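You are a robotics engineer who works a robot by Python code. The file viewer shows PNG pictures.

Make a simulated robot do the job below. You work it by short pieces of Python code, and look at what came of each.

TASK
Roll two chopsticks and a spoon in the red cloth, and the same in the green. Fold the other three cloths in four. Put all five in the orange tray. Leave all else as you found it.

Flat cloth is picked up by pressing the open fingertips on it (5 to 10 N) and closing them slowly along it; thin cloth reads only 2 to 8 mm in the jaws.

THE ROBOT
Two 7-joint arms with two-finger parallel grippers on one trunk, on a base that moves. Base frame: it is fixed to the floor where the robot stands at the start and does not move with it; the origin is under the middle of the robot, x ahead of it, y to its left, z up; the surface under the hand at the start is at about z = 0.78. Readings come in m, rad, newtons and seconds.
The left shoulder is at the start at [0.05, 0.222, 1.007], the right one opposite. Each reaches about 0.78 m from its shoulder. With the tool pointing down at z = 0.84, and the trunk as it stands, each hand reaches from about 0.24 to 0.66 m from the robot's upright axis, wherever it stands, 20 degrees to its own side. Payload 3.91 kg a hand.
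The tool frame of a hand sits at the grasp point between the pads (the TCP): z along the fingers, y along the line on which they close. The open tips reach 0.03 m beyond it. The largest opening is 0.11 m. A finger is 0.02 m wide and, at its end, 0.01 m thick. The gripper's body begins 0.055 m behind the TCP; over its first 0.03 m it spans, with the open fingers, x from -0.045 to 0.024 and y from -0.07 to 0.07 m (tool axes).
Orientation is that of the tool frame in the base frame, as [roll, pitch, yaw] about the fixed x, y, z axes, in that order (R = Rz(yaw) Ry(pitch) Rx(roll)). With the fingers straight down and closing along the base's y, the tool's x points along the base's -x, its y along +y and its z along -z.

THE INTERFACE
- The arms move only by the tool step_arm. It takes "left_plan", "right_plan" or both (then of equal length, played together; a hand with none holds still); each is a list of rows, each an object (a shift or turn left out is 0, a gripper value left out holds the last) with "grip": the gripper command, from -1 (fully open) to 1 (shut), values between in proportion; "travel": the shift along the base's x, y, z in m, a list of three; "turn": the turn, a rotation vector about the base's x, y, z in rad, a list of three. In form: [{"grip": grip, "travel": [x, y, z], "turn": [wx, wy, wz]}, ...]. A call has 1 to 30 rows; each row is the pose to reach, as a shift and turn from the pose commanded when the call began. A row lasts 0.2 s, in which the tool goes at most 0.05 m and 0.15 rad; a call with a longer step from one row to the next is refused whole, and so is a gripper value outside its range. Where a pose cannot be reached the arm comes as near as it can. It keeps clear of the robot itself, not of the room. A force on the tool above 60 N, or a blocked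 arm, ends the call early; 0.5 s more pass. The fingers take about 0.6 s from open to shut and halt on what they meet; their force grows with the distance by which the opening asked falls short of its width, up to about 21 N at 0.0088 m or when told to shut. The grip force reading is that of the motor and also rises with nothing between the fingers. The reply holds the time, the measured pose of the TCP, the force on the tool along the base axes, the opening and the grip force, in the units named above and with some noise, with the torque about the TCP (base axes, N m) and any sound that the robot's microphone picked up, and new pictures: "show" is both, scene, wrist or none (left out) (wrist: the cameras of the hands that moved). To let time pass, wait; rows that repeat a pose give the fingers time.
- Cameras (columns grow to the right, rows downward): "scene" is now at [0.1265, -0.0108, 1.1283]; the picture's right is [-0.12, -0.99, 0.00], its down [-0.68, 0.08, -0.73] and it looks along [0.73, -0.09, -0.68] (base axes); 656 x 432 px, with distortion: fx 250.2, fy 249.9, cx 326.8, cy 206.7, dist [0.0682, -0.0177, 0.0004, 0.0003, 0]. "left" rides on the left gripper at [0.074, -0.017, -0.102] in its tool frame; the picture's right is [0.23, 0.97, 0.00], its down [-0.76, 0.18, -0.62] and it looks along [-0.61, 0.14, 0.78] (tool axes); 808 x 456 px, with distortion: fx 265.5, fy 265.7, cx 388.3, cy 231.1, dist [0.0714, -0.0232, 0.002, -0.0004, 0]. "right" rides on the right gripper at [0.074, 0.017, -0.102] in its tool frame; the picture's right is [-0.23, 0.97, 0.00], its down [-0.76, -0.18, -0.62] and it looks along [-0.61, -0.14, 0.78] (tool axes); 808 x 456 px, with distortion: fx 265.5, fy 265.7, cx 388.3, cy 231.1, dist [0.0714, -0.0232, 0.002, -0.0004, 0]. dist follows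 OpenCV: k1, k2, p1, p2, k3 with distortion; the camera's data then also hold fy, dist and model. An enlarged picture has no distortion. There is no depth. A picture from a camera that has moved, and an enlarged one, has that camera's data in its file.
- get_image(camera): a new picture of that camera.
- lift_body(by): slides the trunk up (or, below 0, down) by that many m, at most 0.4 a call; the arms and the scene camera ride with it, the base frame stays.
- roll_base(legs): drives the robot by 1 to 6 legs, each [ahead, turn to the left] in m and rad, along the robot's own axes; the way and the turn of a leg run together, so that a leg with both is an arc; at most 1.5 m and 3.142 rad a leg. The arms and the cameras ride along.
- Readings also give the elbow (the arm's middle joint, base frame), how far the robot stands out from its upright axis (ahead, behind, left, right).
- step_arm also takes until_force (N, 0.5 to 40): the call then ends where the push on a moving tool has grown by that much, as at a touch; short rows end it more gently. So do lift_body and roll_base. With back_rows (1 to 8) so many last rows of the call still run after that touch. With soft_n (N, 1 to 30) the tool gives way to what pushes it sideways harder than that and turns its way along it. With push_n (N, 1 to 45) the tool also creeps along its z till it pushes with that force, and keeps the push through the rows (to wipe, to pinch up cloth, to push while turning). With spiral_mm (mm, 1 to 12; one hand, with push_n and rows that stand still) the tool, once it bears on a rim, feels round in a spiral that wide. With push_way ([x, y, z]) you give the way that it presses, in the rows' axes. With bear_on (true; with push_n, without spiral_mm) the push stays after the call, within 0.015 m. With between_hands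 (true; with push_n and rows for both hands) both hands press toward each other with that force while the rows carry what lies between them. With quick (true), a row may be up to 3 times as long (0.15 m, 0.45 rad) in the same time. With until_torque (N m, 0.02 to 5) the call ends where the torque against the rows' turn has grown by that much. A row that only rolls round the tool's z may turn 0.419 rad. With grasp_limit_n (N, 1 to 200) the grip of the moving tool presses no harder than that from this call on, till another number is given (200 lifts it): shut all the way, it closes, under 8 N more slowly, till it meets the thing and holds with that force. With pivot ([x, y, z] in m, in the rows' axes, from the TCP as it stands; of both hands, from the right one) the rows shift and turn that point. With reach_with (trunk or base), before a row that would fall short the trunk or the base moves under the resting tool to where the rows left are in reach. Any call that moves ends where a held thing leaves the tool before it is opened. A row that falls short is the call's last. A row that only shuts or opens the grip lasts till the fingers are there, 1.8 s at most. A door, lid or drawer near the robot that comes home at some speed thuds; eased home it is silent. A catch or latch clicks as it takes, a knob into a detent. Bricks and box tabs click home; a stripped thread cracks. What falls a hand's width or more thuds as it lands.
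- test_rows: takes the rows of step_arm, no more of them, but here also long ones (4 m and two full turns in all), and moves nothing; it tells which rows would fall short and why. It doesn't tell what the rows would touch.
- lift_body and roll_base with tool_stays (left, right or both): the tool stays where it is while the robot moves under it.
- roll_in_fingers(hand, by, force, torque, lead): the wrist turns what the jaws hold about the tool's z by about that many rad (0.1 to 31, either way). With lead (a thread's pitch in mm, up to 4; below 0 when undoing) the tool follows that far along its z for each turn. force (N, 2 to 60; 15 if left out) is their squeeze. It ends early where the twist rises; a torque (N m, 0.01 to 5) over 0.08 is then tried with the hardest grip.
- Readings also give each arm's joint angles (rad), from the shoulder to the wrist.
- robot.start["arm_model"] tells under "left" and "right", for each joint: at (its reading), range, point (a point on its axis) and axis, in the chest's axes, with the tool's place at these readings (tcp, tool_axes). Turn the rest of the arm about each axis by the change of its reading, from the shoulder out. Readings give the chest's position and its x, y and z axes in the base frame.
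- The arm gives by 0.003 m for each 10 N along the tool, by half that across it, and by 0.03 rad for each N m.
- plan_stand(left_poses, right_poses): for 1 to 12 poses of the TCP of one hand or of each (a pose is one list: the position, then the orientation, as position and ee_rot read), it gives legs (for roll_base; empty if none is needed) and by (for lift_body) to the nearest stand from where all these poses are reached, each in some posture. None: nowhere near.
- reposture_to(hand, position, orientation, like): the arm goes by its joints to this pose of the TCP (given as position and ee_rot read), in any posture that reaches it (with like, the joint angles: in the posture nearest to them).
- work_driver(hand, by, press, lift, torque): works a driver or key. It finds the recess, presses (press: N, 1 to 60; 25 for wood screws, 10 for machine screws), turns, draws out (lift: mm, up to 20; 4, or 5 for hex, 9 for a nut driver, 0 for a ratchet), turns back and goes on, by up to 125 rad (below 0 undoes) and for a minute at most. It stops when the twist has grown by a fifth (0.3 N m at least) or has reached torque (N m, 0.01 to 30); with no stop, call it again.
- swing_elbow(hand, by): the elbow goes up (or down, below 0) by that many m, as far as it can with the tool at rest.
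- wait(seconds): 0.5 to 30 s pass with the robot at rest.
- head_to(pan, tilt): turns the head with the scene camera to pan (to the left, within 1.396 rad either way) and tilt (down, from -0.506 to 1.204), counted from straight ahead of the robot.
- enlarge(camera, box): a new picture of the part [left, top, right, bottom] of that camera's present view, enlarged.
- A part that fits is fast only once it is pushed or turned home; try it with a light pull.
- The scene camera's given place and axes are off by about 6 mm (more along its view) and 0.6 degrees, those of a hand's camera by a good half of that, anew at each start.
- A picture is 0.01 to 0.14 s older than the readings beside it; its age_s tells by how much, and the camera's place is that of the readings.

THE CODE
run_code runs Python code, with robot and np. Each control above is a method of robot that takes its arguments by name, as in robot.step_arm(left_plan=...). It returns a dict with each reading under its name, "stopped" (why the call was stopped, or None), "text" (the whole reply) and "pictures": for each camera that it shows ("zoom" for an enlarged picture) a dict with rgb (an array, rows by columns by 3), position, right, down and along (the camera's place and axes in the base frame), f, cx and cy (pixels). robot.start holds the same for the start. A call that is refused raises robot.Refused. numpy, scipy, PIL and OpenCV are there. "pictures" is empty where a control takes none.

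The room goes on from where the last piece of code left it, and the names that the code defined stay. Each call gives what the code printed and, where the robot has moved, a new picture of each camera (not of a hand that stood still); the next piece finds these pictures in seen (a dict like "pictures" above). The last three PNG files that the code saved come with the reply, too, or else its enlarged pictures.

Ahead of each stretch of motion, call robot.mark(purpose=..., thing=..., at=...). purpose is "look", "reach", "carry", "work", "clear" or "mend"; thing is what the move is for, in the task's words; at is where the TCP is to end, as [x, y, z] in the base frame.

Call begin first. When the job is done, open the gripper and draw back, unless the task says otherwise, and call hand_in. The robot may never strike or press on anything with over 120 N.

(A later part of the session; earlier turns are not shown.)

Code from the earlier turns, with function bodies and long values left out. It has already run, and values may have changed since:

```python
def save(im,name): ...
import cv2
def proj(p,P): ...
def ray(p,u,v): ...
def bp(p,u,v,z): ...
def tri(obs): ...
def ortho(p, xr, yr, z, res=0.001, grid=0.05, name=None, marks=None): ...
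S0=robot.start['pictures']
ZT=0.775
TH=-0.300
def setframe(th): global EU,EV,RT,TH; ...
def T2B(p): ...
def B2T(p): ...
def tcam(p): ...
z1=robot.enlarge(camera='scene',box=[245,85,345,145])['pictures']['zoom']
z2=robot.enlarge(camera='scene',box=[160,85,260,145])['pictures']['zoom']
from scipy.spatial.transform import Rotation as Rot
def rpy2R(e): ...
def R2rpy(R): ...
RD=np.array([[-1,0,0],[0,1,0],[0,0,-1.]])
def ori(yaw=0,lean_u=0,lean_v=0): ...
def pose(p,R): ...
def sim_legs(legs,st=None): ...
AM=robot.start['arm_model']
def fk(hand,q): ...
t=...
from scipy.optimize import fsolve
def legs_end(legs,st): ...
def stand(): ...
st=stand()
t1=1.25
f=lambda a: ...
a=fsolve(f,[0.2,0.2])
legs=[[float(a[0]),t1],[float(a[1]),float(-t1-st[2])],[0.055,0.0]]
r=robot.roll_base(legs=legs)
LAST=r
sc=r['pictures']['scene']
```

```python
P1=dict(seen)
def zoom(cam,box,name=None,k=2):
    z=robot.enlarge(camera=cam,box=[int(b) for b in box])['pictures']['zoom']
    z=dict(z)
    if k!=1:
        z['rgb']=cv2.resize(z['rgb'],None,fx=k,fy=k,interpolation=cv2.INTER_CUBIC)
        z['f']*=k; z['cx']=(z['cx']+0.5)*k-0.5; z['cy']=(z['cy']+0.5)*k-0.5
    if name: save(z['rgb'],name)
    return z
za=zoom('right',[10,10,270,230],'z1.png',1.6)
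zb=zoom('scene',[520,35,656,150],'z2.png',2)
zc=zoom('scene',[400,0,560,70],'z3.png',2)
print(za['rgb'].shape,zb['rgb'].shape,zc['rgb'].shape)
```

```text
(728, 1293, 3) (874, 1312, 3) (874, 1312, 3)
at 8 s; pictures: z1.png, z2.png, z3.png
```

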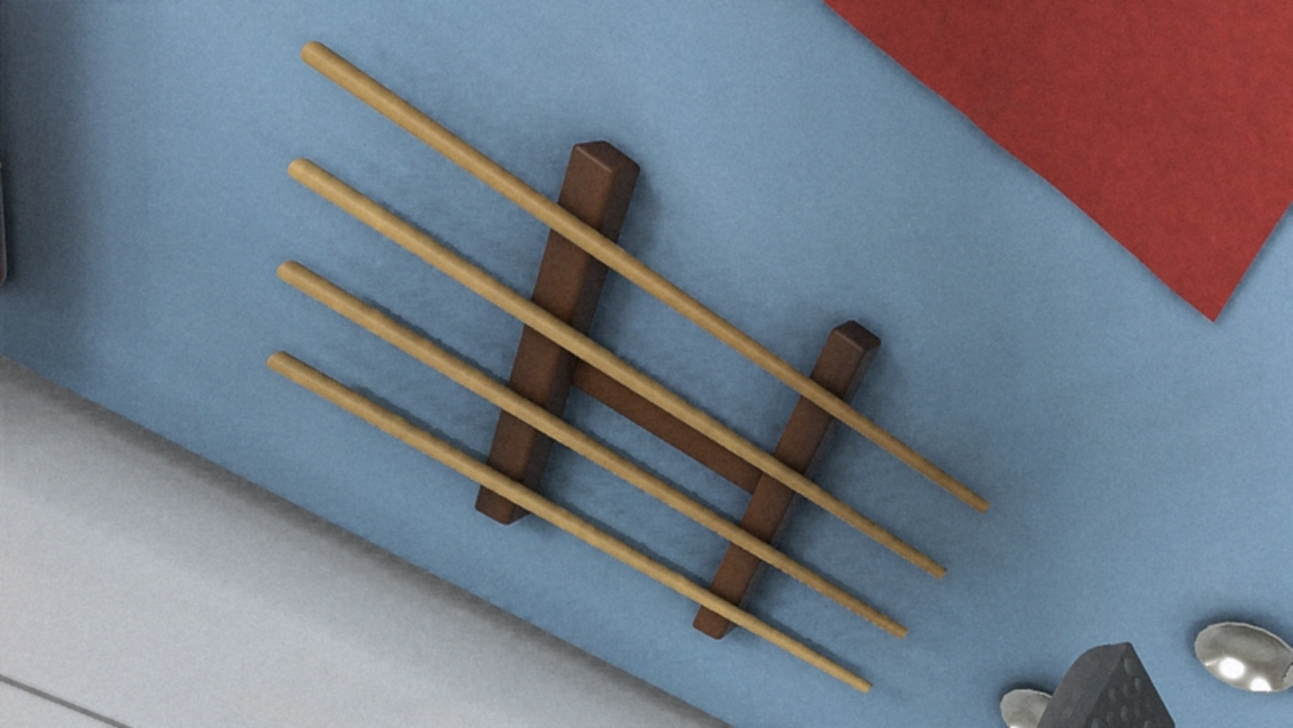

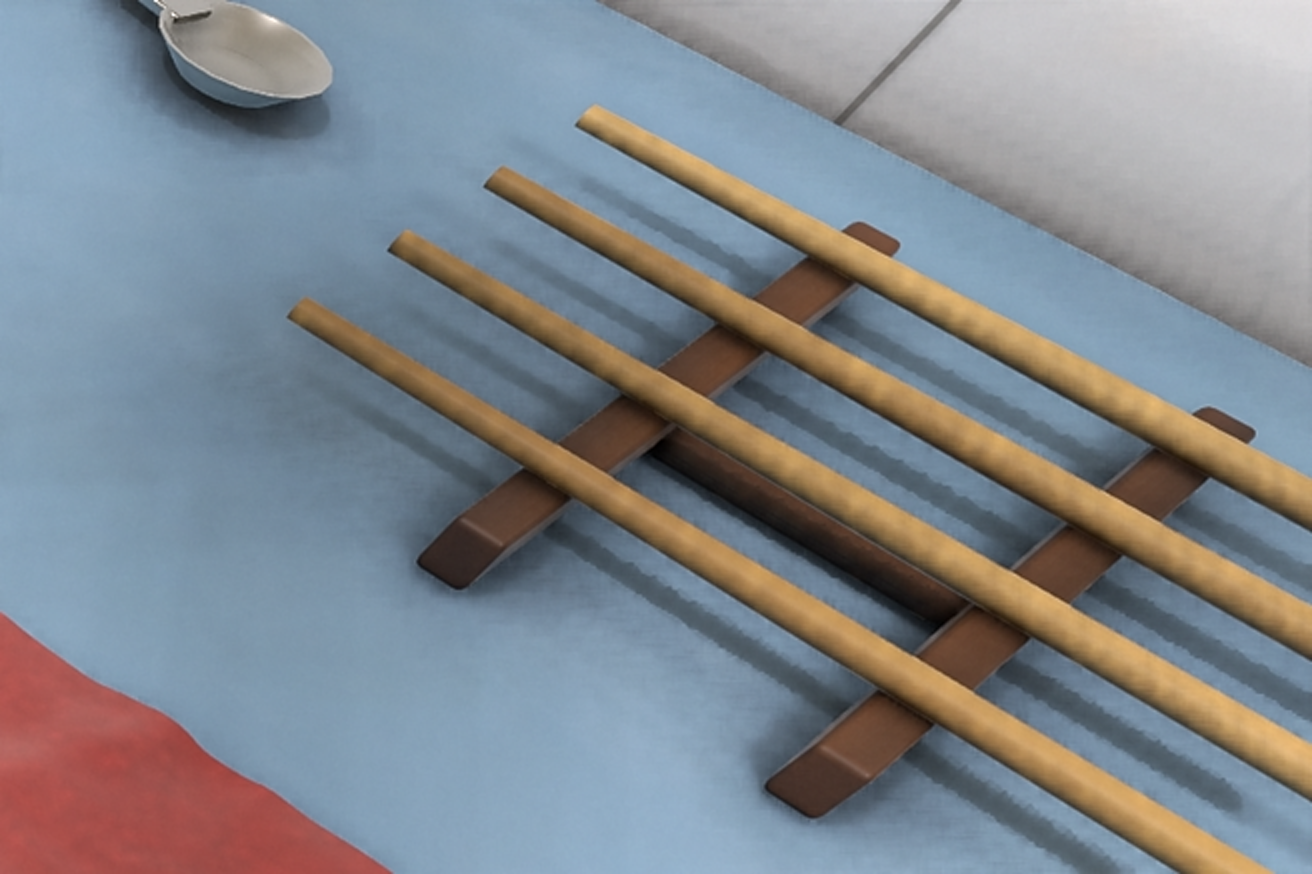

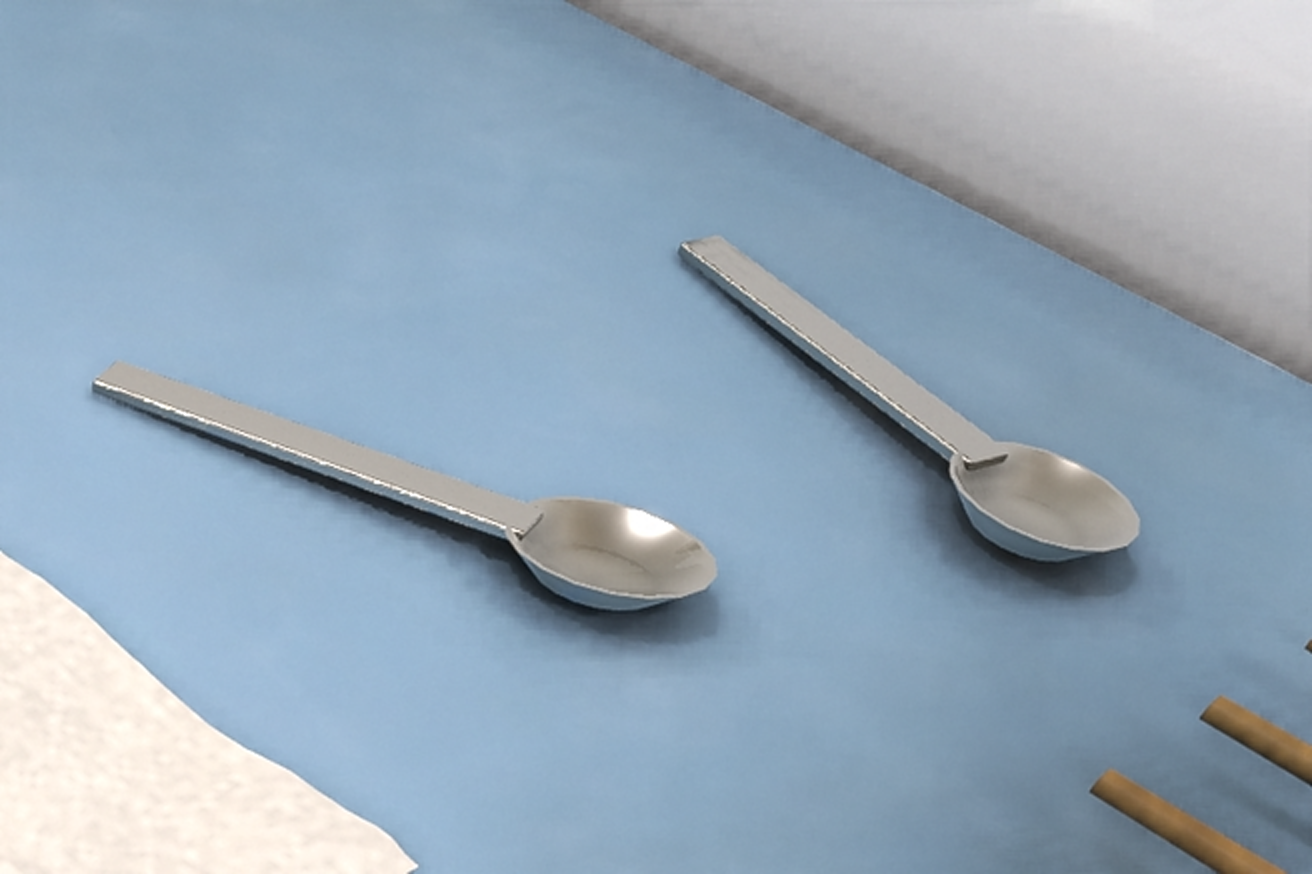

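```python
from scipy.optimize import least_squares
def scaled(z,k):
    z=dict(z); z['f']*=k; z['cx']=(z['cx']+0.5)*k-0.5; z['cy']=(z['cy']+0.5)*k-0.5; return z
z1s,z2s=scaled(z1,2),scaled(z2,2)
OBS=[]  # (picture, camera name, stand id, point name, u, v, sigma px)
def add(p,cam,sid,sig,d):
    for k,(u,v) in d.items(): OBS.append((p,cam,sid,k,u,v,sig))
add(z1s,'scene',0,3,dict(t1=(121,493),t2=(185,421),t3=(244,355),t4=(299,293),k1=(1023,566),k2=(1053,490),k3=(1084,419),k4=(1111,353),
   gLbl=(346,633),gLbr=(395,636),Ltl=(341,581),Ltr=(388,584),gRbl=(691,663),gRbr=(741,666),Rtl=(689,609),Rtr=(739,612)))
add(zb,'scene',1,3,dict(t1=(297,307),t2=(397,240),t3=(493,177),t4=(585,115),gLbl=(416,563),gLbr=(460,591),Ltl=(461,517),Ltr=(503,544),gRbl=(764,788),gRbr=(815,820),Rtl=(818,744),Rtr=(868,777)))
add(za,'right',1,2,dict(t1=(987,507),t2=(943,573),t3=(905,633),t4=(869,688),k1=(308,50),k2=(295,167),k3=(284,269),k4=(273,359),Rtr=(573,146),Rtl=(608,170),gRbr=(605,141),gRbl=(639,167),Ltr=(833,329),Ltl=(861,348),gLbr=(853,321),gLbl=(880,340),rFL=(1214,321)))
add(z2s,'scene',0,3,dict(s1hn=(142,547),s1hf=(159,526),s1nn=(637,510),s1nf=(657,487),s2hn=(703,276),s2hf=(733,263),s2nn=(1028,335),s2nf=(1063,320),rFL=(907,785),wFR=(673,764)))
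add(zc,'scene',1,3,dict(s1hn=(93,382),s1hf=(117,362),s1nn=(519,533),s1nf=(541,511),s2hn=(680,245),s2hf=(718,235),s2nn=(967,463),s2nf=(1007,453),wFR=(417,867)))
add(P1['right'],'right',1,1,dict(wFR=(348,133),rFL=(314,106),wFL=(468,236),wNL=(643,117)))
add(P1['scene'],'scene',1,1,dict(wFR=(448,88),wFL=(358,25),wNL=(254,70),wNR=(338,157),rFL=(472,104),rNL=(353,178),rFR=(647,226)))
add(S0['scene'],'scene',0,1,dict(eNL=(331,226),eNR=(494,249),rNR=(309,223),rNL=(170,205),eFL=(347,153),yFL=(488,165),yNL=(519,247),rFR=(331,152),wNR=(150,200)))
add(S0['right'],'right',0,1,dict(eNL=(501,42),eNR=(226,15),rNR=(541,42),rNL=(789,67),eFL=(447,235),yFL=(241,224),yNL=(188,25),rFR=(472,234),rFL=(640,244),wFR=(673,246)))
add(S0['left'],'left',0,1,dict(rNR=(99,102),rNL=(388,234),wNR=(417,251),eNL=(38,78),eFL=(64,271)))
CAL={c:np.zeros(6) for c in ['scene','right','left']}
def corr(p,e,b=None):
    Rc=np.array([p['right'],p['down'],p['along']],float).T
    q=dict(p); pos=np.array(p['position'])+Rc@e[:3]; R=Rc@Rot.from_rotvec(e[3:]).as_matrix()
    if b is not None:
        Rb=Rot.from_euler('z',b[2]).as_matrix(); c=np.array([pos[0],pos[1],0]); pos=pos+np.array([b[0],b[1],0]); R=Rb@R
    q['position']=pos;q['right'],q['down'],q['along']=R.T
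    return q
def BA(zprior=None,verbose=True):
    global PTS,ZT_est
    names=sorted({o[3] for o in OBS}); sids=sorted({o[2] for o in OBS})
    X0=[]
    for n in names:
        ob=[(o[0],o[4],o[5]) for o in OBS if o[3]==n]
        X0.append(tri(ob)[0] if len(ob)>1 else bp(*ob[0],ZT))
    cams=['scene','right','left']; nb=len(sids)
    def unpack(x): return {c:x[6*i:6*i+6] for i,c in enumerate(cams)},x[18:18+3*nb].reshape(nb,3),x[18+3*nb],x[19+3*nb:].reshape(-1,3)
    def res(x):
        E,Bs,zt,X=unpack(x); out=[];cache={}
        for p,c,s,n,u,v,sg in OBS:
            if id(p) not in cache: cache[id(p)]=corr(p,E[c],Bs[sids.index(s)])
            out+=list((proj(cache[id(p)],X[names.index(n)])-[u,v])/sg)
        for c in cams:
            k=1 if c=='scene' else 0.55
            out+=list(E[c][:3]/(0.004*k*np.array([1,1,1.4])))+list(E[c][3:]/(0.007*k))
        out+=list((Bs/np.array([0.001,0.001,0.001])).ravel())
        for i,n in enumerate(names):
            if n[0]=='g': out.append((X[i,2]-zt)/0.0007)
            if n[0] in 'rewyp' and n[1] in 'NF': out.append((X[i,2]-zt-0.003)/0.002)
        if zprior: out.append((zt-zprior)/0.0005)
        return np.array(out)
    x0=np.concatenate([np.zeros(18+3*nb),[ZT],np.ravel(X0)])
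    s=least_squares(res,x0,loss='soft_l1',x_scale=0.003)
    E,Bs,zt,X=unpack(s.x)
    for c in cams: CAL[c]=E[c].copy()
    PTS={n:B2T(X[i]) for i,n in enumerate(names)}; ZT_est=zt
    if verbose:
        print('rms',np.sqrt(np.mean(s.fun**2)),'zt',zt); print({c:np.round(E[c],4) for c in cams}); print(np.round(Bs,4))
        for n in names: print(n,np.round(PTS[n],4))
BA()
def C(p,cam): return tcam(corr(p,CAL[cam]))
```

```text
rms 0.41020029712268624 zt 0.7799266675519367
{'scene': array([ 0.0014, -0.0021,  0.0044, -0.0029,  0.0044, -0.001 ]), 'right': array([-0.0002, -0.002 , -0.0038,  0.005 , -0.0036,  0.0025]), 'left': array([-0.0004,  0.0005,  0.0029, -0.0001,  0.0016, -0.001 ])}
[[-0.0001 -0.0002  0.0005]
 [ 0.0001  0.0002 -0.0004]]
Ltl [0.7919 0.3073 0.7931]
Ltr [0.7931 0.2972 0.7923]
Rtl [0.7924 0.2275 0.7928]
Rtr [0.7938 0.2169 0.7919]
eFL [0.6982 0.0702 0.7859]
eNL [0.4421 0.0741 0.7829]
eNR [ 0.4402 -0.2047  0.7822]
gLbl [0.7924 0.3077 0.7801]
gLbr [0.7933 0.2972 0.7798]
gRbl [0.7929 0.2276 0.7799]
gRbr [0.7933 0.2168 0.7797]
k1 [0.8166 0.1571 0.7975]
k2 [0.8566 0.1573 0.7976]
k3 [0.8969 0.1572 0.7973]
k4 [0.9365 0.1572 0.7976]
rFL [0.7012 0.3936 0.7825]
rFR [0.697  0.1135 0.7829]
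rNL [0.4411 0.3959 0.7827]
rNR [0.4397 0.1151 0.7829]
s1hf [0.7803 0.6136 0.7835]
s1hn [0.7703 0.6114 0.783 ]
s1nf [0.8111 0.5062 0.7878]
s1nn [0.7956 0.5017 0.7901]
s2hf [0.9514 0.5618 0.783 ]
s2hn [0.9412 0.5652 0.7825]
s2nf [0.9203 0.4551 0.7877]
s2nn [0.9047 0.4569 0.7898]
t1 [0.8153 0.3674 0.798 ]
t2 [0.8551 0.3673 0.7982]
t3 [0.895  0.3673 0.7981]
t4 [0.9349 0.3673 0.7983]
wFL [0.6942 0.6933 0.783 ]
wFR [0.6967 0.4421 0.7848]
wNL [0.4411 0.6923 0.7835]
wNR [0.4468 0.4415 0.7827]
yFL [ 0.7024 -0.263   0.7829]
yNL [ 0.4514 -0.2448  0.7825]
at 8 s; pictures: none, as the robot has not moved
```

```python
from scipy.spatial.transform import Slerp
from scipy.interpolate import PchipInterpolator
ZT=0.780
CMD={};GR={'left':-1.0,'right':-1.0}
def sync(r,hands=('left','right')):
    for h in hands: CMD[h]=(np.array(r[h+'_position'],float),rpy2R(r[h+'_ee_rot']))
sync(LAST)
def g_of(w): return float(np.clip(1-2*w/0.11,-1,1))
def tip(h,r=None):
    r=r or LAST; return B2T(np.array(r[h+'_position'])+0.03*rpy2R(r[h+'_ee_rot'])[:,2])
def ctip(h): return B2T(CMD[h][0]+0.03*CMD[h][1][:,2])
def W(p,R=None,w=None): return (np.array(p,float),R,w)   # fingertip point in table axes, tool rotation, opening
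def make_paths(wps,v=0.04,om=0.13,start=None,ease=True):
    """wps: hand -> list of W, equal counts. Returns hand -> list of (tcp, R, grip), on a smooth path."""
    K={};n=None
    for h,l in wps.items():
        p0,R0,g0=start[h] if start else (CMD[h][0],CMD[h][1],GR[h])
        P=[p0+0.03*R0[:,2]];Rs=[R0];G=[g0]
        for p,R,w in l:
            P.append(T2B(p));Rs.append(Rs[-1] if R is None else R);G.append(G[-1] if w is None else g_of(w))
        K[h]=(np.array(P),Rot.from_matrix(np.array(Rs)),np.array(G));n=len(l)
    vs=v if np.ndim(v) else [v]*n
    dur=np.zeros(n)
    for h,(P,Rs,G) in K.items():
        for i in range(n):
            dur[i]=max(dur[i],np.linalg.norm(P[i+1]-P[i])/vs[i],(Rs[i+1]*Rs[i].inv()).magnitude()/om,0.3)
    t=np.concatenate([[0],np.cumsum(dur)]); N=int(np.ceil(t[-1]))+(1 if ease else 0)
    while True:
        if ease and N>=3:
            wgt=np.ones(N);wgt[0]=0.55;wgt[-1]=0.45
        else: wgt=np.ones(N)
        ts=np.minimum(np.cumsum(wgt)/wgt.sum()*t[-1],t[-1]); out={};ok=True
        for h,(P,Rs,G) in K.items():
            pp=PchipInterpolator(t,P)(ts) if n>1 else P[0]+np.outer(ts/t[-1],P[1]-P[0])
            RR=Slerp(t,Rs)(ts); gg=np.interp(ts,t,G); M=RR.as_matrix()
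            tc=pp-0.03*M[:,:,2]
            allp=np.vstack([P[0]-0.03*Rs[0].as_matrix()[:,2],tc]); allR=Rot.concatenate([Rs[0],RR])
            if np.linalg.norm(np.diff(allp,axis=0),axis=1).max()>0.049 or (allR[1:]*allR[:-1].inv()).magnitude().max()>0.147: ok=False
            out[h]=[(tc[i],M[i],float(gg[i])) for i in range(N)]
        if ok: return out
        N+=1
def rows_of(h,seq,base=None):
    p0,R0=base or CMD[h]
    return [{'grip':float(np.clip(g,-1,1)),'travel':[float(x) for x in p-p0],'turn':[float(x) for x in Rot.from_matrix(R@R0.T).as_rotvec()]} for p,R,g in seq]
def brief(r,hands):
    for h in hands:
        print(h,'tip',np.round(tip(h,r),4),'F',np.round(B2T(r[h+'_wrist_force']),1),'open',r[h+'_opening'],'gf',r[h+'_gripper_force'],'q',np.round(r[h+'_joint angles'],2))
    known=('clock','left_','right_','trunk travel','robot x','stands out','chest','head pan','stops so far')
    ex=[l for l in r['text'].split('\n') if l and not l.startswith(known)]
    if ex: print('  |',' / '.join(ex))
def play(paths,quiet=False,**kw):
    global LAST
    N=len(next(iter(paths.values()))); nch=int(np.ceil(N/30)); sz=int(np.ceil(N/nch))
    for i in range(0,N,sz):
        args={h+'_plan':rows_of(h,s[i:i+sz]) for h,s in paths.items()}
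        r=robot.step_arm(**args,**kw); LAST=r
        for h,s in paths.items():
            e=s[i:i+sz][-1]; CMD[h]=(e[0],e[1]); GR[h]=e[2]
        if r['stopped'] or 'commanded pose is now' in r['text'] or 'push_n' in kw:
            sync(r,paths.keys())
            if r['stopped']: print('STOPPED',r['stopped']); break
    if not quiet: brief(r,paths.keys())
    return r
def go(left=None,right=None,v=0.04,om=0.13,**kw):
    wps={h:l for h,l in (('left',left),('right',right)) if l}
    return play(make_paths(wps,v,om),**kw)
def test(left=None,right=None,dense=False):
    wps={h:l for h,l in (('left',left),('right',right)) if l}
    args={}
    for h,l in wps.items():
        R=CMD[h][1];seq=[]
        for p,Rr,w in l:
            R=R if Rr is None else Rr; seq.append((T2B(p)-0.03*R[:,2],R,GR[h]))
        args[h+'_plan']=rows_of(h,seq)
    t=robot.test_rows(**args)['text']; print(t); return t.startswith('every row')
def grip(left=None,right=None,n=1,**kw):
    paths={h:[(CMD[h][0],CMD[h][1],g_of(w))]*n for h,w in (('left',left),('right',right)) if w is not None}
    return play(paths,**kw)
def mark(purpose,thing,p,R=None):
    z=np.array([0,0,-1.]) if R is None else R[:,2]
    robot.mark(purpose=purpose,thing=thing,at=[round(float(x),4) for x in T2B(p)-0.03*z])
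print(tip('right'),tip('left'))
for yaw in (90,-90):
    R=ori(yaw)
    print('yaw',yaw)
    test(right=[W([0.916,0.257,0.86],R),W([0.916,0.257,0.792]),W([0.9,0.257,0.86]),W([0.515,0.25,0.84]),W([0.515,0.25,0.784])])
for lv in (0,15,25,35):
    Rs=RT@Rot.from_euler('z',-17.3,degrees=True).as_matrix()@RT.T@ori(90,0,lv)
    print(lv); test(right=[W([0.9,0.4,0.86],Rs),W([0.919,0.476,0.781])])
```

```text
[0.63623584 0.45576727 0.9971    ] [0.26337516 0.62717296 0.90300006]
yaw 90
right hand would fall short: row 1, 2, 3, 4, 5 (row 1: joint 7 at its end (1 is at the shoulder); short by 0.172 m and 0.279 rad; the last pose is in reach with the trunk moved by -0.15 m; with reach_with the robot looks for a place from which the rows are in reach)
yaw -90
right hand would fall short: row 4, 5 (row 4: joint 4 at its end (1 is at the shoulder); short by 0.046 m and 0.0 rad; the last pose is in reach with the trunk moved by -0.15 m; with reach_with the robot looks for a place from which the rows are in reach)
0
right hand would fall short: row 1, 2 (row 1: joint 7 at its end (1 is at the shoulder); short by 0.104 m and 0.105 rad; no clear posture reaches the last pose from here; it does with the base 0.1 m ahead and 0.0 to the left; it does with the tool turned by [0.087, -0.506, 0.0] rad about the base axes; with reach_with the robot looks for a place from which the rows are in reach)
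15
right hand would fall short: row 1, 2 (row 1: joint 7 at its end (1 is at the shoulder); short by 0.084 m and 0.105 rad; another posture of the arm reaches the last pose; with reach_with the robot looks for a place from which the rows are in reach)
25
right hand would fall short: row 1, 2 (row 1: joint 7 at its end (1 is at the shoulder); short by 0.066 m and 0.122 rad; another posture of the arm reaches the last pose; with reach_with the robot looks for a place from which the rows are in reach)
35
right hand would fall short: row 1, 2 (row 1: joint 7 at its end (1 is at the shoulder); short by 0.064 m and 0.14 rad; another posture of the arm reaches the last pose; with reach_with the robot looks for a place from which the rows are in reach)
at 8 s; pictures: scene
```

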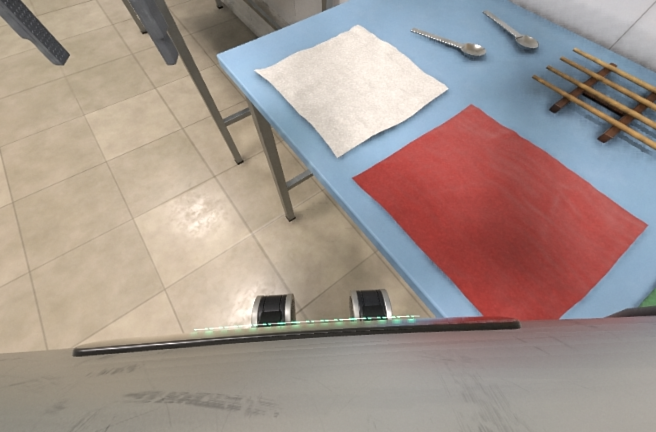

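```python
for lv in (-10,-15,-20):
    Rp=ori(-90,0,lv)
    ok=test(right=[W([0.916,0.257,0.85],Rp),W([0.916,0.257,0.792]),W([0.9,0.257,0.85]),W([0.505,0.25,0.84]),W([0.505,0.25,0.784])])
    if ok: break
print(lv,ok)
if ok:
    mark('reach','two chopsticks',[0.916,0.257,0.792],Rp)
    r=go(right=[W([0.914,0.257,0.83],Rp,0.06)],om=0.14)
    r=robot.head_to(pan=-0.65,tilt=0.95); LAST=r
    pr=robot.get_image(camera='right')['pictures']['right']
    ortho(C(pr,'right'),(0.78,1.0),(0.12,0.42),0.7977,0.0003,0.02,'o1.png',marks=[PTS[k] for k in ('t1','t2','t3','t4','k3','k4')]+[tip('right')])
```

```text
every row is in reach
-10 True
right tip [0.9142 0.2565 0.8304] F [0.8 2.  0.8] open 0.0613 gf 0.1 q [ 2.02  1.03 -2.21  1.04 -1.36  1.61 -0.65]
  | right joints allow a turn about the tool's z of: [3.665, -2.269]
at 14 s; pictures: scene, right, o1.png
```

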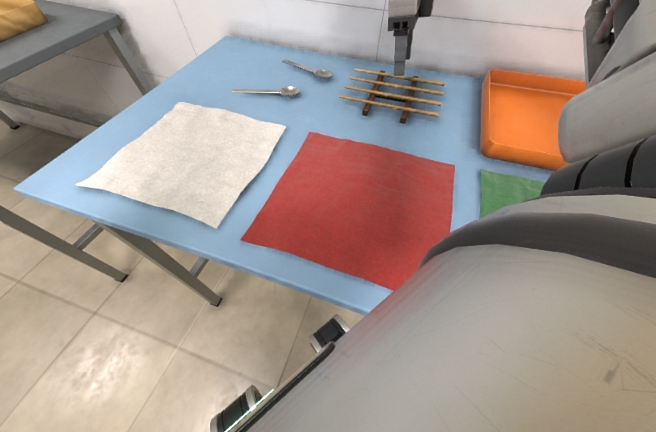

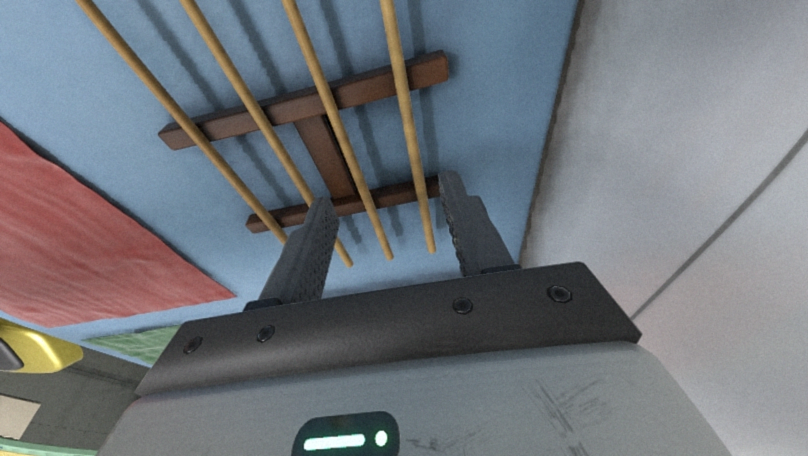

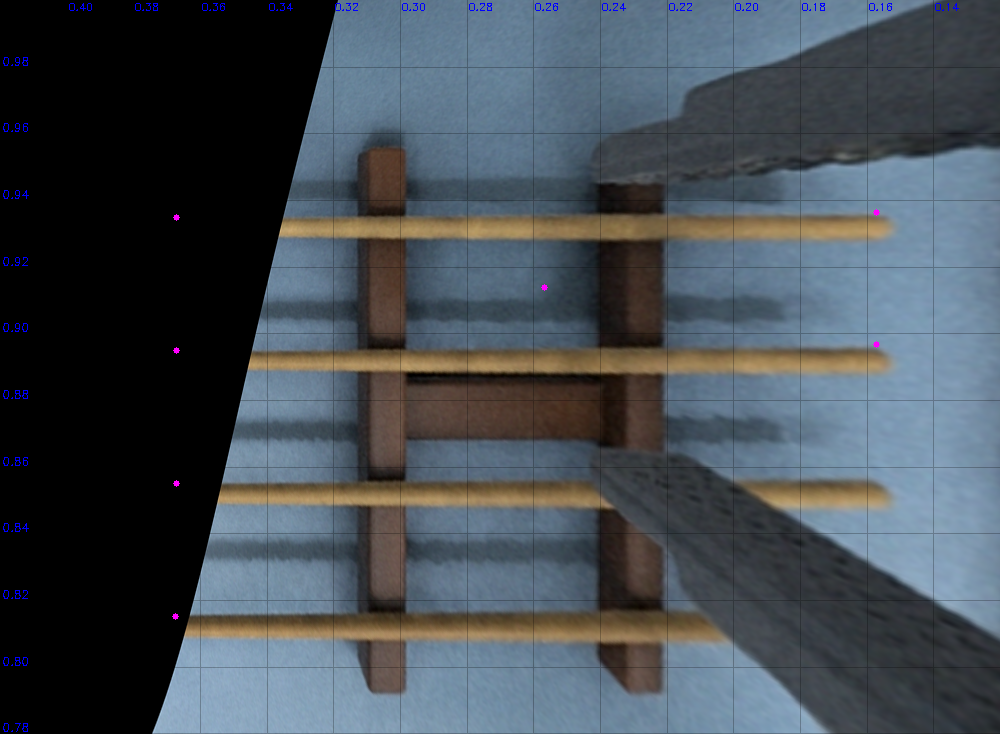

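```python
zd=zoom('right',[230,30,500,280],'z1.png',1.6)
def tool2t(h,q,r=None):
    r=r or LAST; return B2T(np.array(r[h+'_position'])+rpy2R(r[h+'_ee_rot'])@np.array(q))
w=LAST['right_opening']
im=zd['rgb'].copy()
for sy in (-1,1):
    for sx in (-0.01,0.01):
        uv=proj(C(zd,'right'),tool2t('right',[sx,sy*w/2,0.03])); cv2.circle(im,tuple(int(x) for x in uv),3,(255,0,255),-1);print(uv)
for k in ('k2','k3','k4','Rtl','Rtr','Ltl','Ltr'):
    uv=proj(C(zd,'right'),PTS[k]); cv2.circle(im,tuple(int(x) for x in uv),3,(255,0,0),-1)
save(im,'z1.png')
ze=zoom('scene',[330,30,470,130],'z2.png',1.6)
im=ze['rgb'].copy()
for sy in (-1,1):
    for sx in (-0.01,0.01):
        uv=proj(C(ze,'scene'),tool2t('right',[sx,sy*(w/2+0.01),0.03])); cv2.circle(im,tuple(int(x) for x in uv),3,(255,0,255),-1);print(uv)
for k in ('k1','k2','k3','k4','t1','t4','Rtl','Rtr','Ltl','Ltr'):
    uv=proj(C(ze,'scene'),PTS[k]); cv2.circle(im,tuple(int(x) for x in uv),3,(255,0,0),-1)
save(im,'z2.png')
```

```text
[585.38530405 554.02938505]
[551.53502986 472.4194177 ]
[880.96050009 496.43810946]
[869.73465134 405.04520576]
[547.29777592 317.11140148]
[478.96786278 317.03050013]
[590.60025067 193.24160248]
[526.9544689  194.55815693]
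at 14 s; pictures: z1.png, z2.png
```

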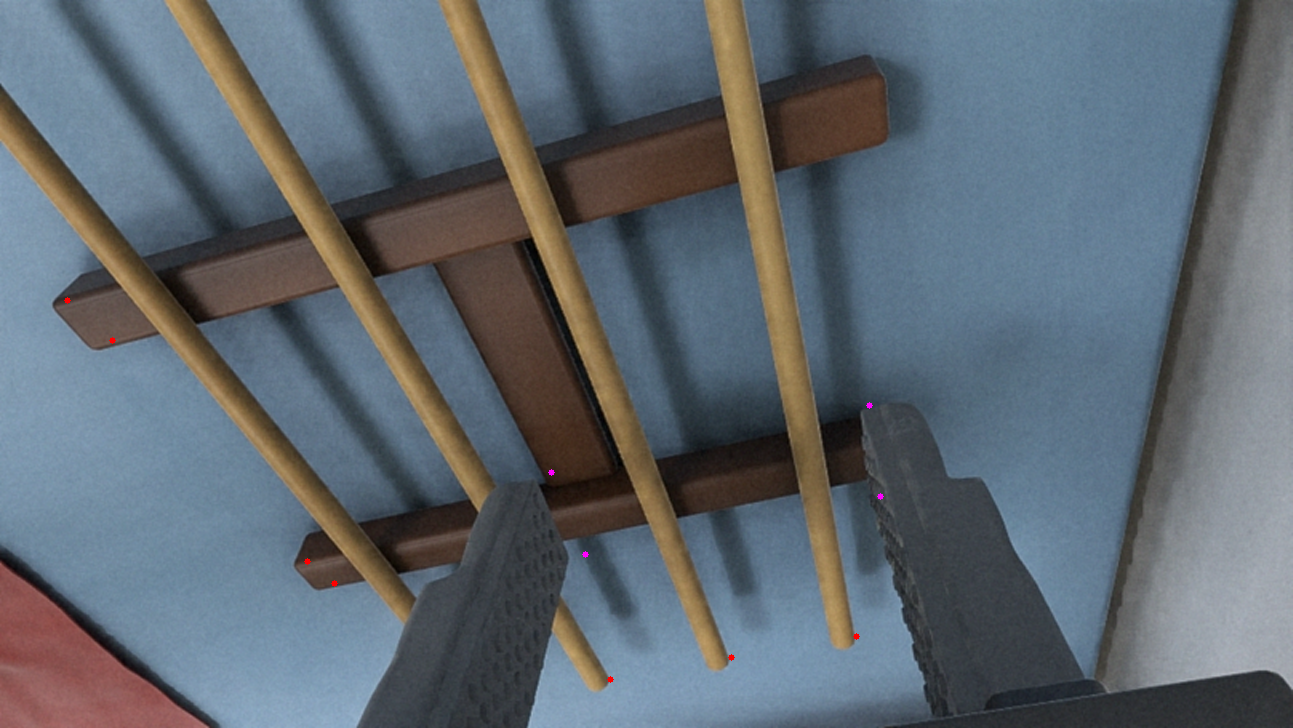

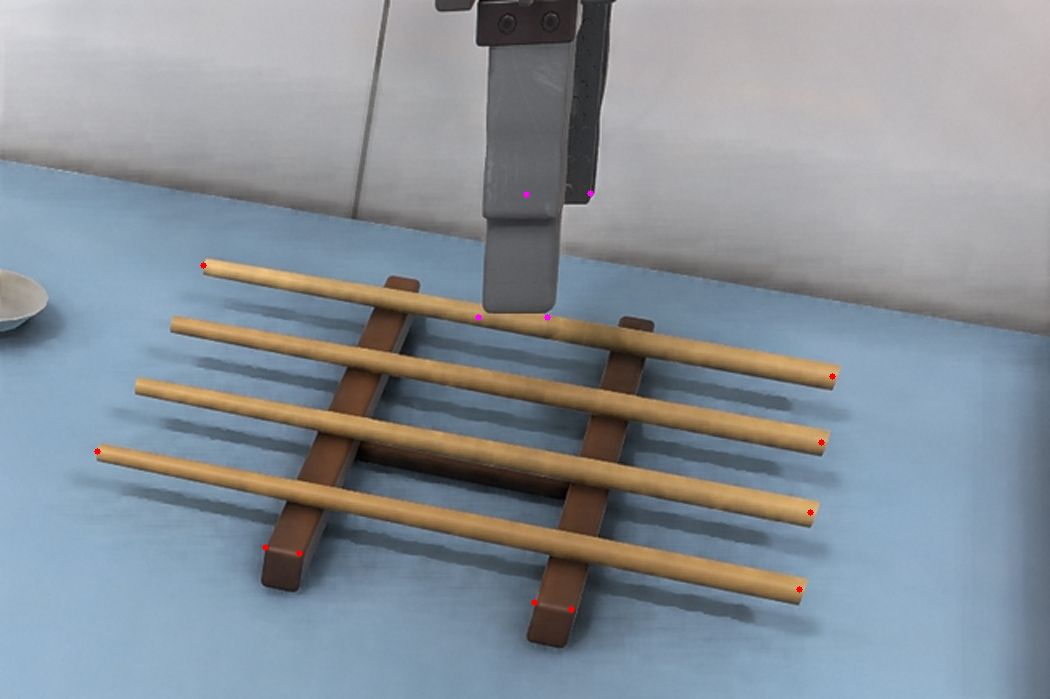

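```python
FIX=[]  # (picture, cam, base point, u, v, sigma)
def addfix(p,cam,hand,q,uv,sig,r=None): FIX.append((p,cam,T2B(tool2t(hand,q,r)),uv[0],uv[1],sig))
addfix(zd,'right','right',[0.009,-w/2,0.03],(537,482),3);addfix(zd,'right','right',[-0.009,-w/2,0.03],(569,558),3);addfix(zd,'right','right',[0.009,w/2,0.03],(859,411),3)
addfix(ze,'scene','right',[0.0,-w/2-0.008,0.03],(518,313),4);addfix(ze,'scene','right',[-0.01,w/2,0.03],(590,204),4)
add(zd,'right',1,3,dict(k2=(599,686),k3=(718,665),k4=(842,644),Rtl=(294,566),Rtr=(317,591),Ltl=(51,303),Ltr=(96,351)))
add(ze,'scene',1,2,dict(k1=(802,590),k2=(814,514),k3=(825,442),k4=(836,377),t1=(98,453),t2=(137,386),t3=(172,324),t4=(205,266),gRbl=(527,642),gRbr=(565,647),gLbl=(262,587),gLbr=(297,591)))
def BA(zprior=None,verbose=True):
    global PTS,ZT_est
    names=sorted({o[3] for o in OBS}); sids=sorted({o[2] for o in OBS})
    X0=[]
    for n in names:
        ob=[(o[0],o[4],o[5]) for o in OBS if o[3]==n]
        X0.append(tri(ob)[0] if len(ob)>1 else bp(*ob[0],ZT))
    cams=['scene','right','left']; nb=len(sids)
    def unpack(x): return {c:x[6*i:6*i+6] for i,c in enumerate(cams)},x[18:18+3*nb].reshape(nb,3),x[18+3*nb],x[19+3*nb:].reshape(-1,3)
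    def res(x):
        E,Bs,zt,X=unpack(x); out=[];cache={}
        for p,c,s,n,u,v,sg in OBS:
            if id(p) not in cache: cache[id(p)]=corr(p,E[c],Bs[sids.index(s)])
            out+=list((proj(cache[id(p)],X[names.index(n)])-[u,v])/sg)
        for p,c,P,u,v,sg in FIX: out+=list((proj(corr(p,E[c]),P)-[u,v])/sg)
        for c in cams:
            k=1 if c=='scene' else 0.55
            out+=list(E[c][:3]/(0.004*k*np.array([1,1,1.4])))+list(E[c][3:]/(0.007*k))
        out+=list((Bs/np.array([0.0007,0.0007,0.001])).ravel())
        for i,n in enumerate(names):
            if n[0]=='g': out.append((X[i,2]-zt)/0.0007)
            if n[0] in 'rewyp' and n[1] in 'NF': out.append((X[i,2]-zt-0.003)/0.002)
        if zprior: out.append((zt-zprior)/0.0005)
        return np.array(out)
    x0=np.concatenate([np.zeros(18+3*nb),[ZT],np.ravel(X0)])
    s=least_squares(res,x0,loss='soft_l1',x_scale=0.003)
    E,Bs,zt,X=unpack(s.x)
    for c in cams: CAL[c]=E[c].copy()
    PTS={n:B2T(X[i]) for i,n in enumerate(names)}; ZT_est=zt
    print('rms',np.sqrt(np.mean(s.fun**2)),'zt',zt); print({c:np.round(E[c],4) for c in cams}); print(np.round(Bs,4))
    if verbose:
        for n in names: print(n,np.round(PTS[n],4),end='; ')
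BA()
pc=(PTS['k3']+PTS['k4']+PTS['t3']+PTS['t4'])/4; print('\npair',pc)
assert abs(pc[0]-0.916)<0.003 and abs(pc[2]-0.7975)<0.003
GP=np.array([pc[0],0.258,pc[2]-0.0055])
r=go(right=[W(GP)],v=0.02)
mark('work','two chopsticks',GP,Rp)
r=grip(right=0.0,grasp_limit_n=10)
```

```text
rms 0.4667908794012723 zt 0.7799655213245617
{'scene': array([-0.0002, -0.0007,  0.0049, -0.0019,  0.005 , -0.0014]), 'right': array([ 0.0023, -0.0028, -0.0038,  0.0066, -0.0059,  0.0019]), 'left': array([ 0.0001, -0.0001,  0.0035,  0.0003,  0.0021, -0.001 ])}
[[-0.0003 -0.0002  0.0002]
 [ 0.0003  0.0002 -0.0003]]
Ltl [0.7904 0.3079 0.7927]; Ltr [0.791  0.2975 0.7924]; Rtl [0.7904 0.2279 0.7928]; Rtr [0.791  0.2175 0.7925]; eFL [0.6962 0.0713 0.7857]; eNL [0.4407 0.0754 0.783 ]; eNR [ 0.4385 -0.2029  0.7823]; gLbl [0.7902 0.308  0.7801]; gLbr [0.7913 0.2976 0.7798]; gRbl [0.7907 0.228  0.7799]; gRbr [0.7913 0.2172 0.7799]; k1 [0.8142 0.1577 0.798 ]; k2 [0.8544 0.1577 0.7979]; k3 [0.8944 0.1577 0.7979]; k4 [0.934  0.1577 0.7982]; rFL [0.6994 0.3939 0.7822]; rFR [0.6947 0.1142 0.783 ]; rNL [0.4399 0.396  0.7825]; rNR [0.4383 0.1162 0.783 ]; s1hf [0.7804 0.615  0.7823]; s1hn [0.7703 0.6128 0.7819]; s1nf [0.8102 0.5069 0.7872]; s1nn [0.7947 0.5024 0.7896]; s2hf [0.9512 0.5628 0.7823]; s2hn [0.941  0.5663 0.7818]; s2nf [0.9191 0.4556 0.7874]; s2nn [0.9034 0.4574 0.7895]; t1 [0.8132 0.3678 0.7979]; t2 [0.853  0.3676 0.7982]; t3 [0.8928 0.3676 0.7982]; t4 [0.9327 0.3676 0.7985]; wFL [0.6921 0.6928 0.783 ]; wFR [0.6952 0.4424 0.7844]; wNL [0.4398 0.692  0.7834]; wNR [0.4452 0.4413 0.7828]; yFL [ 0.7003 -0.2614  0.783 ]; yNL [ 0.4496 -0.2431  0.7826]; 
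pair [0.91348663 0.26267037 0.79819901]
right tip [0.9134 0.258  0.7929] F [-0.   2.5  1. ] open 0.0613 gf 0.0 q [ 1.89  1.05 -2.12  1.05 -1.4   1.56 -0.63]
  | right joints allow a turn about the tool's z of: [3.665, -2.269]
right tip [0.9134 0.258  0.7929] F [-0.   2.4  1. ] open 0.0137 gf 10.3 q [ 1.89  1.05 -2.12  1.05 -1.4   1.56 -0.63]
  | right joints allow a turn about the tool's z of: [3.665, -2.269]
at 20 s; pictures: scene, right
```

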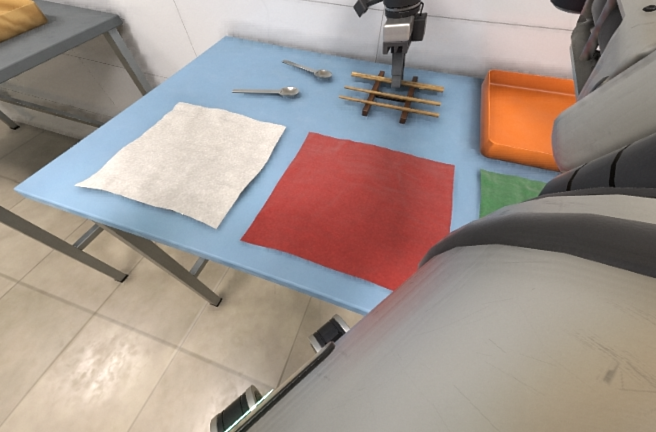

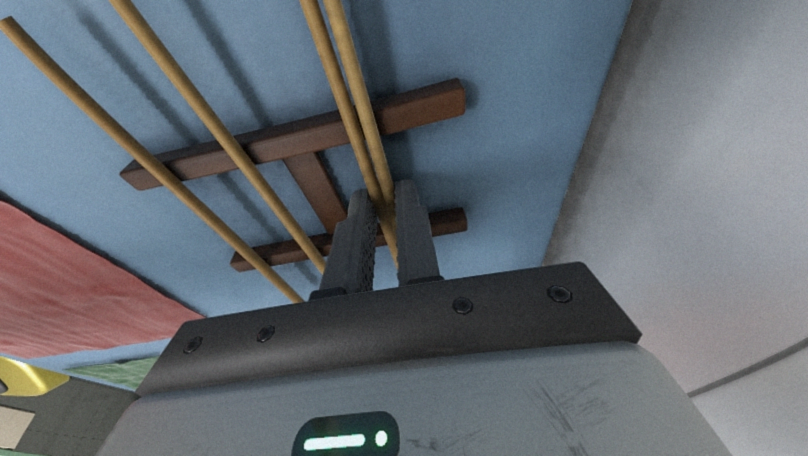

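```python
zd=zoom('right',[270,20,500,290],'z1.png',1.4)
ze=zoom('scene',[335,50,455,125],'z2.png',1.6)
```

```text
at 23 s; pictures: z1.png, z2.png
```

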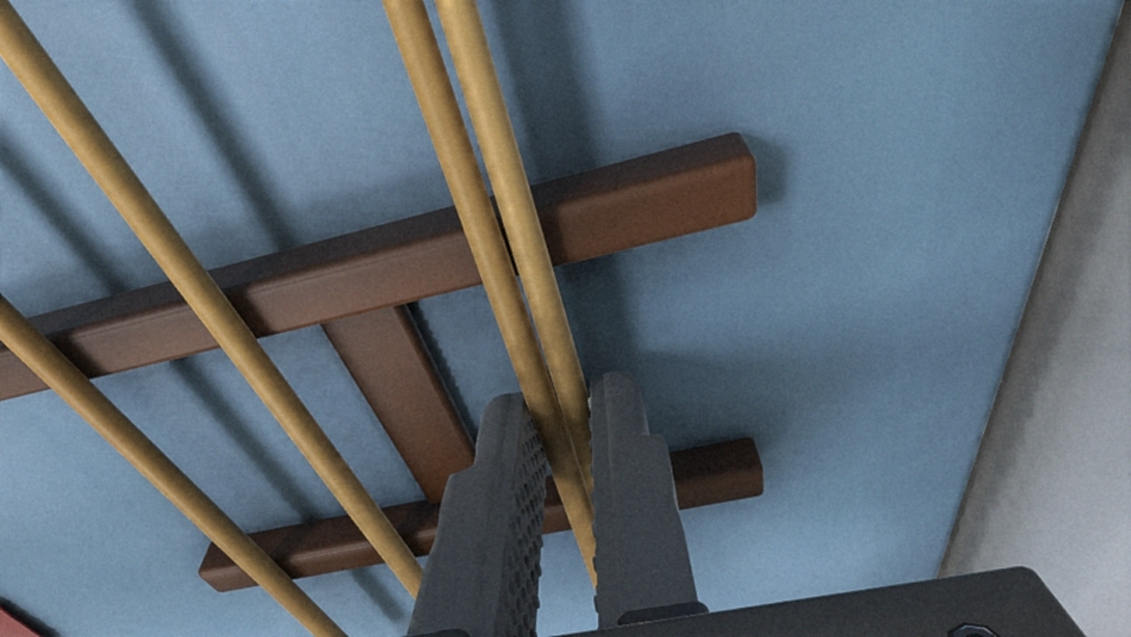

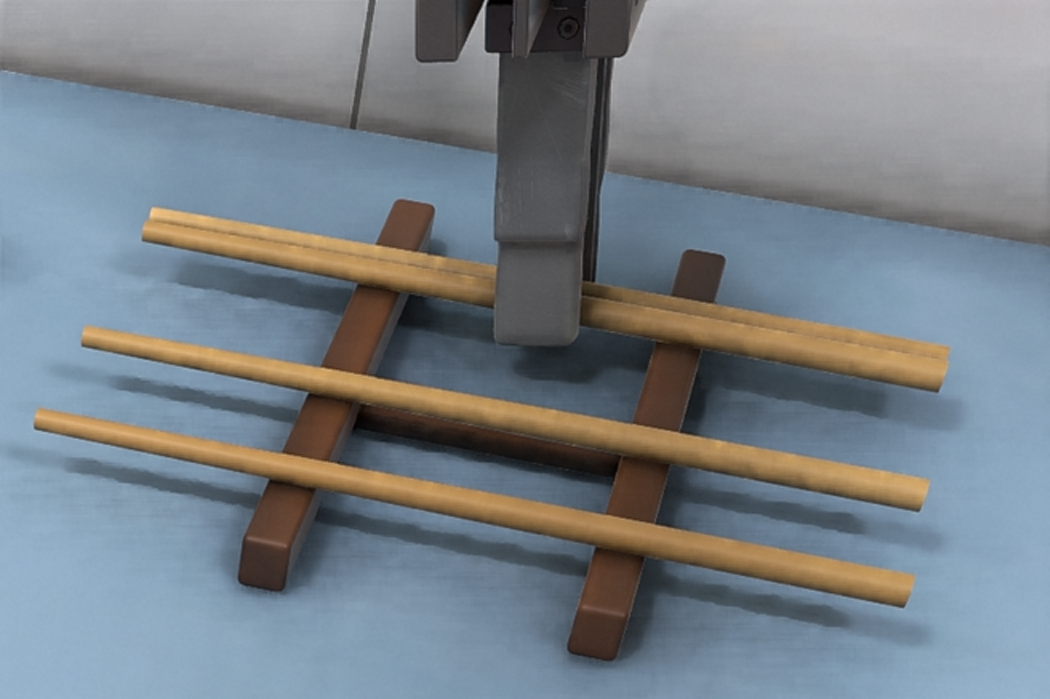

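```python
PL=np.array([0.503,0.251,0.7848])
mark('carry','two chopsticks',PL,Rp)
r=go(right=[W(GP+[-0.003,0,0.025]),W([0.86,0.256,0.84]),W([0.55,0.252,0.825]),W(PL+[0.002,0,0.015]),W(PL)],v=[0.015,0.03,0.045,0.03,0.01])
ortho(C(robot.get_image(camera='scene')['pictures']['scene'],'scene'),(0.39,0.73),(0.08,0.43),0.785,0.0005,0.02,'o1.png')
```

```text
right tip [0.5032 0.2522 0.7849] F [ 0.7  1.4 -0.6] open 0.0137 gf 10.5 q [ 2.02  0.89 -2.06  2.51 -1.36  1.37  0.93]
  | right joints allow a turn about the tool's z of: [0.0, 0.0]
at 28 s; pictures: scene, right, o1.png
```

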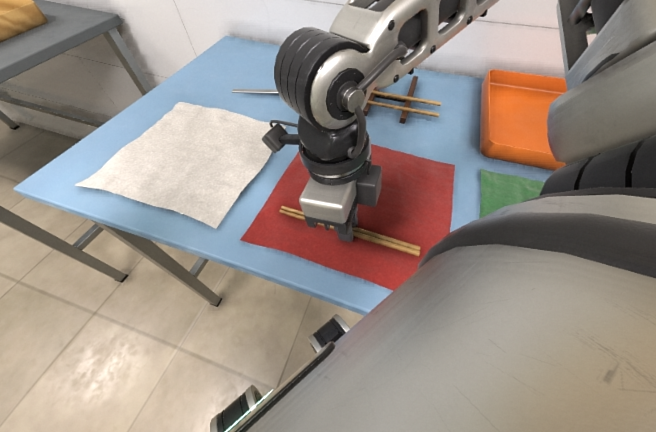

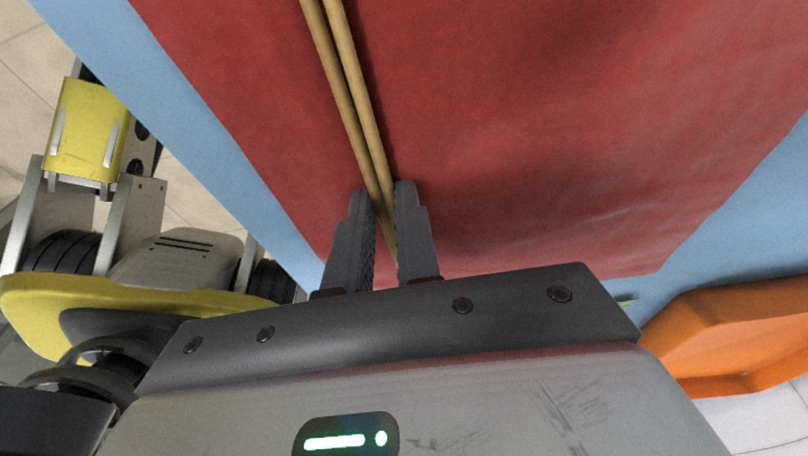

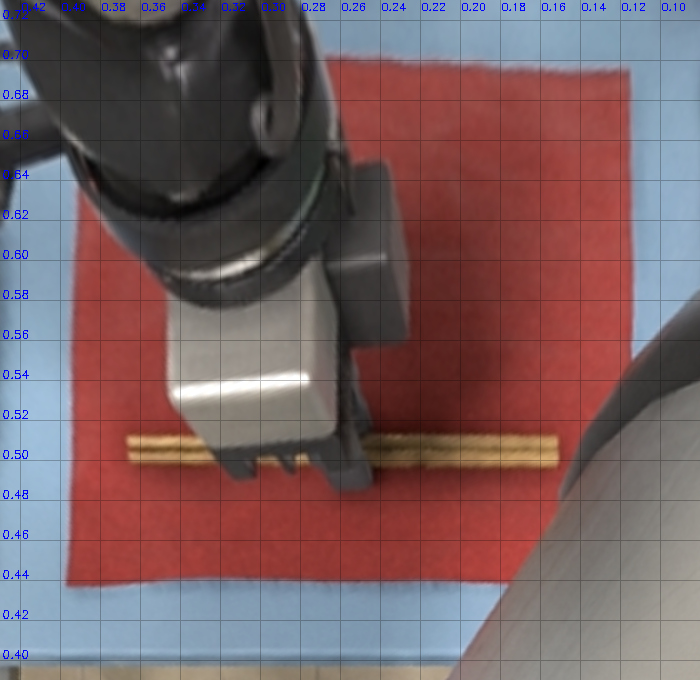

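```python
def Rz(d): return RT@Rot.from_euler('z',d,degrees=True).as_matrix()@RT.T
nk=(PTS['s2nf']+PTS['s2nn'])/2; he=(PTS['s2hf']+PTS['s2hn'])/2
dS=(he-nk)/np.linalg.norm(he-nk); aS=-np.degrees(np.arctan2(dS[0],dS[1])); GS=nk+0.03*dS; print(aS,GS)
for lv in (8,12,15,18,22,26):
    Rs=Rz(aS)@ori(-90,0,lv)
    ok=test(right=[W(PL+[0.01,0,0.04]),W([0.75,0.38,0.86],Rs),W([GS[0],GS[1],0.82]),W([GS[0],GS[1],0.782])])
    if ok: break
print(lv,ok)
mark('clear','two chopsticks',PL+[0,0,0.03],Rp)
r=grip(right=0.021)
if ok:
    r=go(right=[W(PL+[0.001,0,0.022])],v=0.02)
    mark('reach','spoon',[GS[0],GS[1],0.783],Rs)
    r=go(right=[W([0.58,0.28,0.845]),W([0.85,0.455,0.845],Rs,0.036),W([GS[0]-0.003,GS[1]-0.003,0.815])],v=[0.04,0.045,0.03])
    pr=robot.get_image(camera='right')['pictures']['right']
    ortho(C(pr,'right'),(0.84,1.0),(0.38,0.6),0.786,0.00025,0.02,'o1.png',marks=[PTS[k] for k in ('s2nf','s2nn','s2hf','s2hn')]+[GS])
```

```text
-17.8861482944279 [0.92045226 0.48500444 0.78675584]
right hand would fall short: row 3, 4 (row 3: the arm is stretched; short by 0.021 m and 0.0 rad; no clear posture reaches the last pose from here; it does with the base 0.1 m ahead and 0.0 to the left; it does with the tool turned by [0.436, -0.297, 0.0] rad about the base axes; with reach_with the robot looks for a place from which the rows are in reach)
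right hand would fall short: row 3, 4 (row 3: the arm is stretched; short by 0.008 m and 0.0 rad; no clear posture reaches the last pose from here; it does with the base 0.1 m ahead and 0.0 to the left; it does with the tool turned by [0.436, -0.297, 0.0] rad about the base axes; with reach_with the robot looks for a place from which the rows are in reach)
every row is in reach
15 True
right tip [0.5034 0.2522 0.7852] F [ 0.8  1.3 -0.6] open 0.0207 gf 0.0 q [ 2.02  0.89 -2.06  2.51 -1.36  1.37  0.93]
  | right joints allow a turn about the tool's z of: [0.0, 0.0]
right tip [0.5045 0.2516 0.8072] F [2.4 0.3 0.8] open 0.0207 gf 0.0 q [ 2.08  0.91 -2.01  2.51 -1.27  1.42  0.9 ]
  | right joints allow a turn about the tool's z of: [2.269, -3.84]
right tip [0.9169 0.4819 0.8149] F [0.1 2.7 1.2] open 0.0347 gf 0.1 q [ 1.67  0.54 -1.86  0.4  -1.21  1.32 -0.44]
  | right joints allow a turn about the tool's z of: [3.491, -2.443]
at 35 s; pictures: scene, right, o1.png
```

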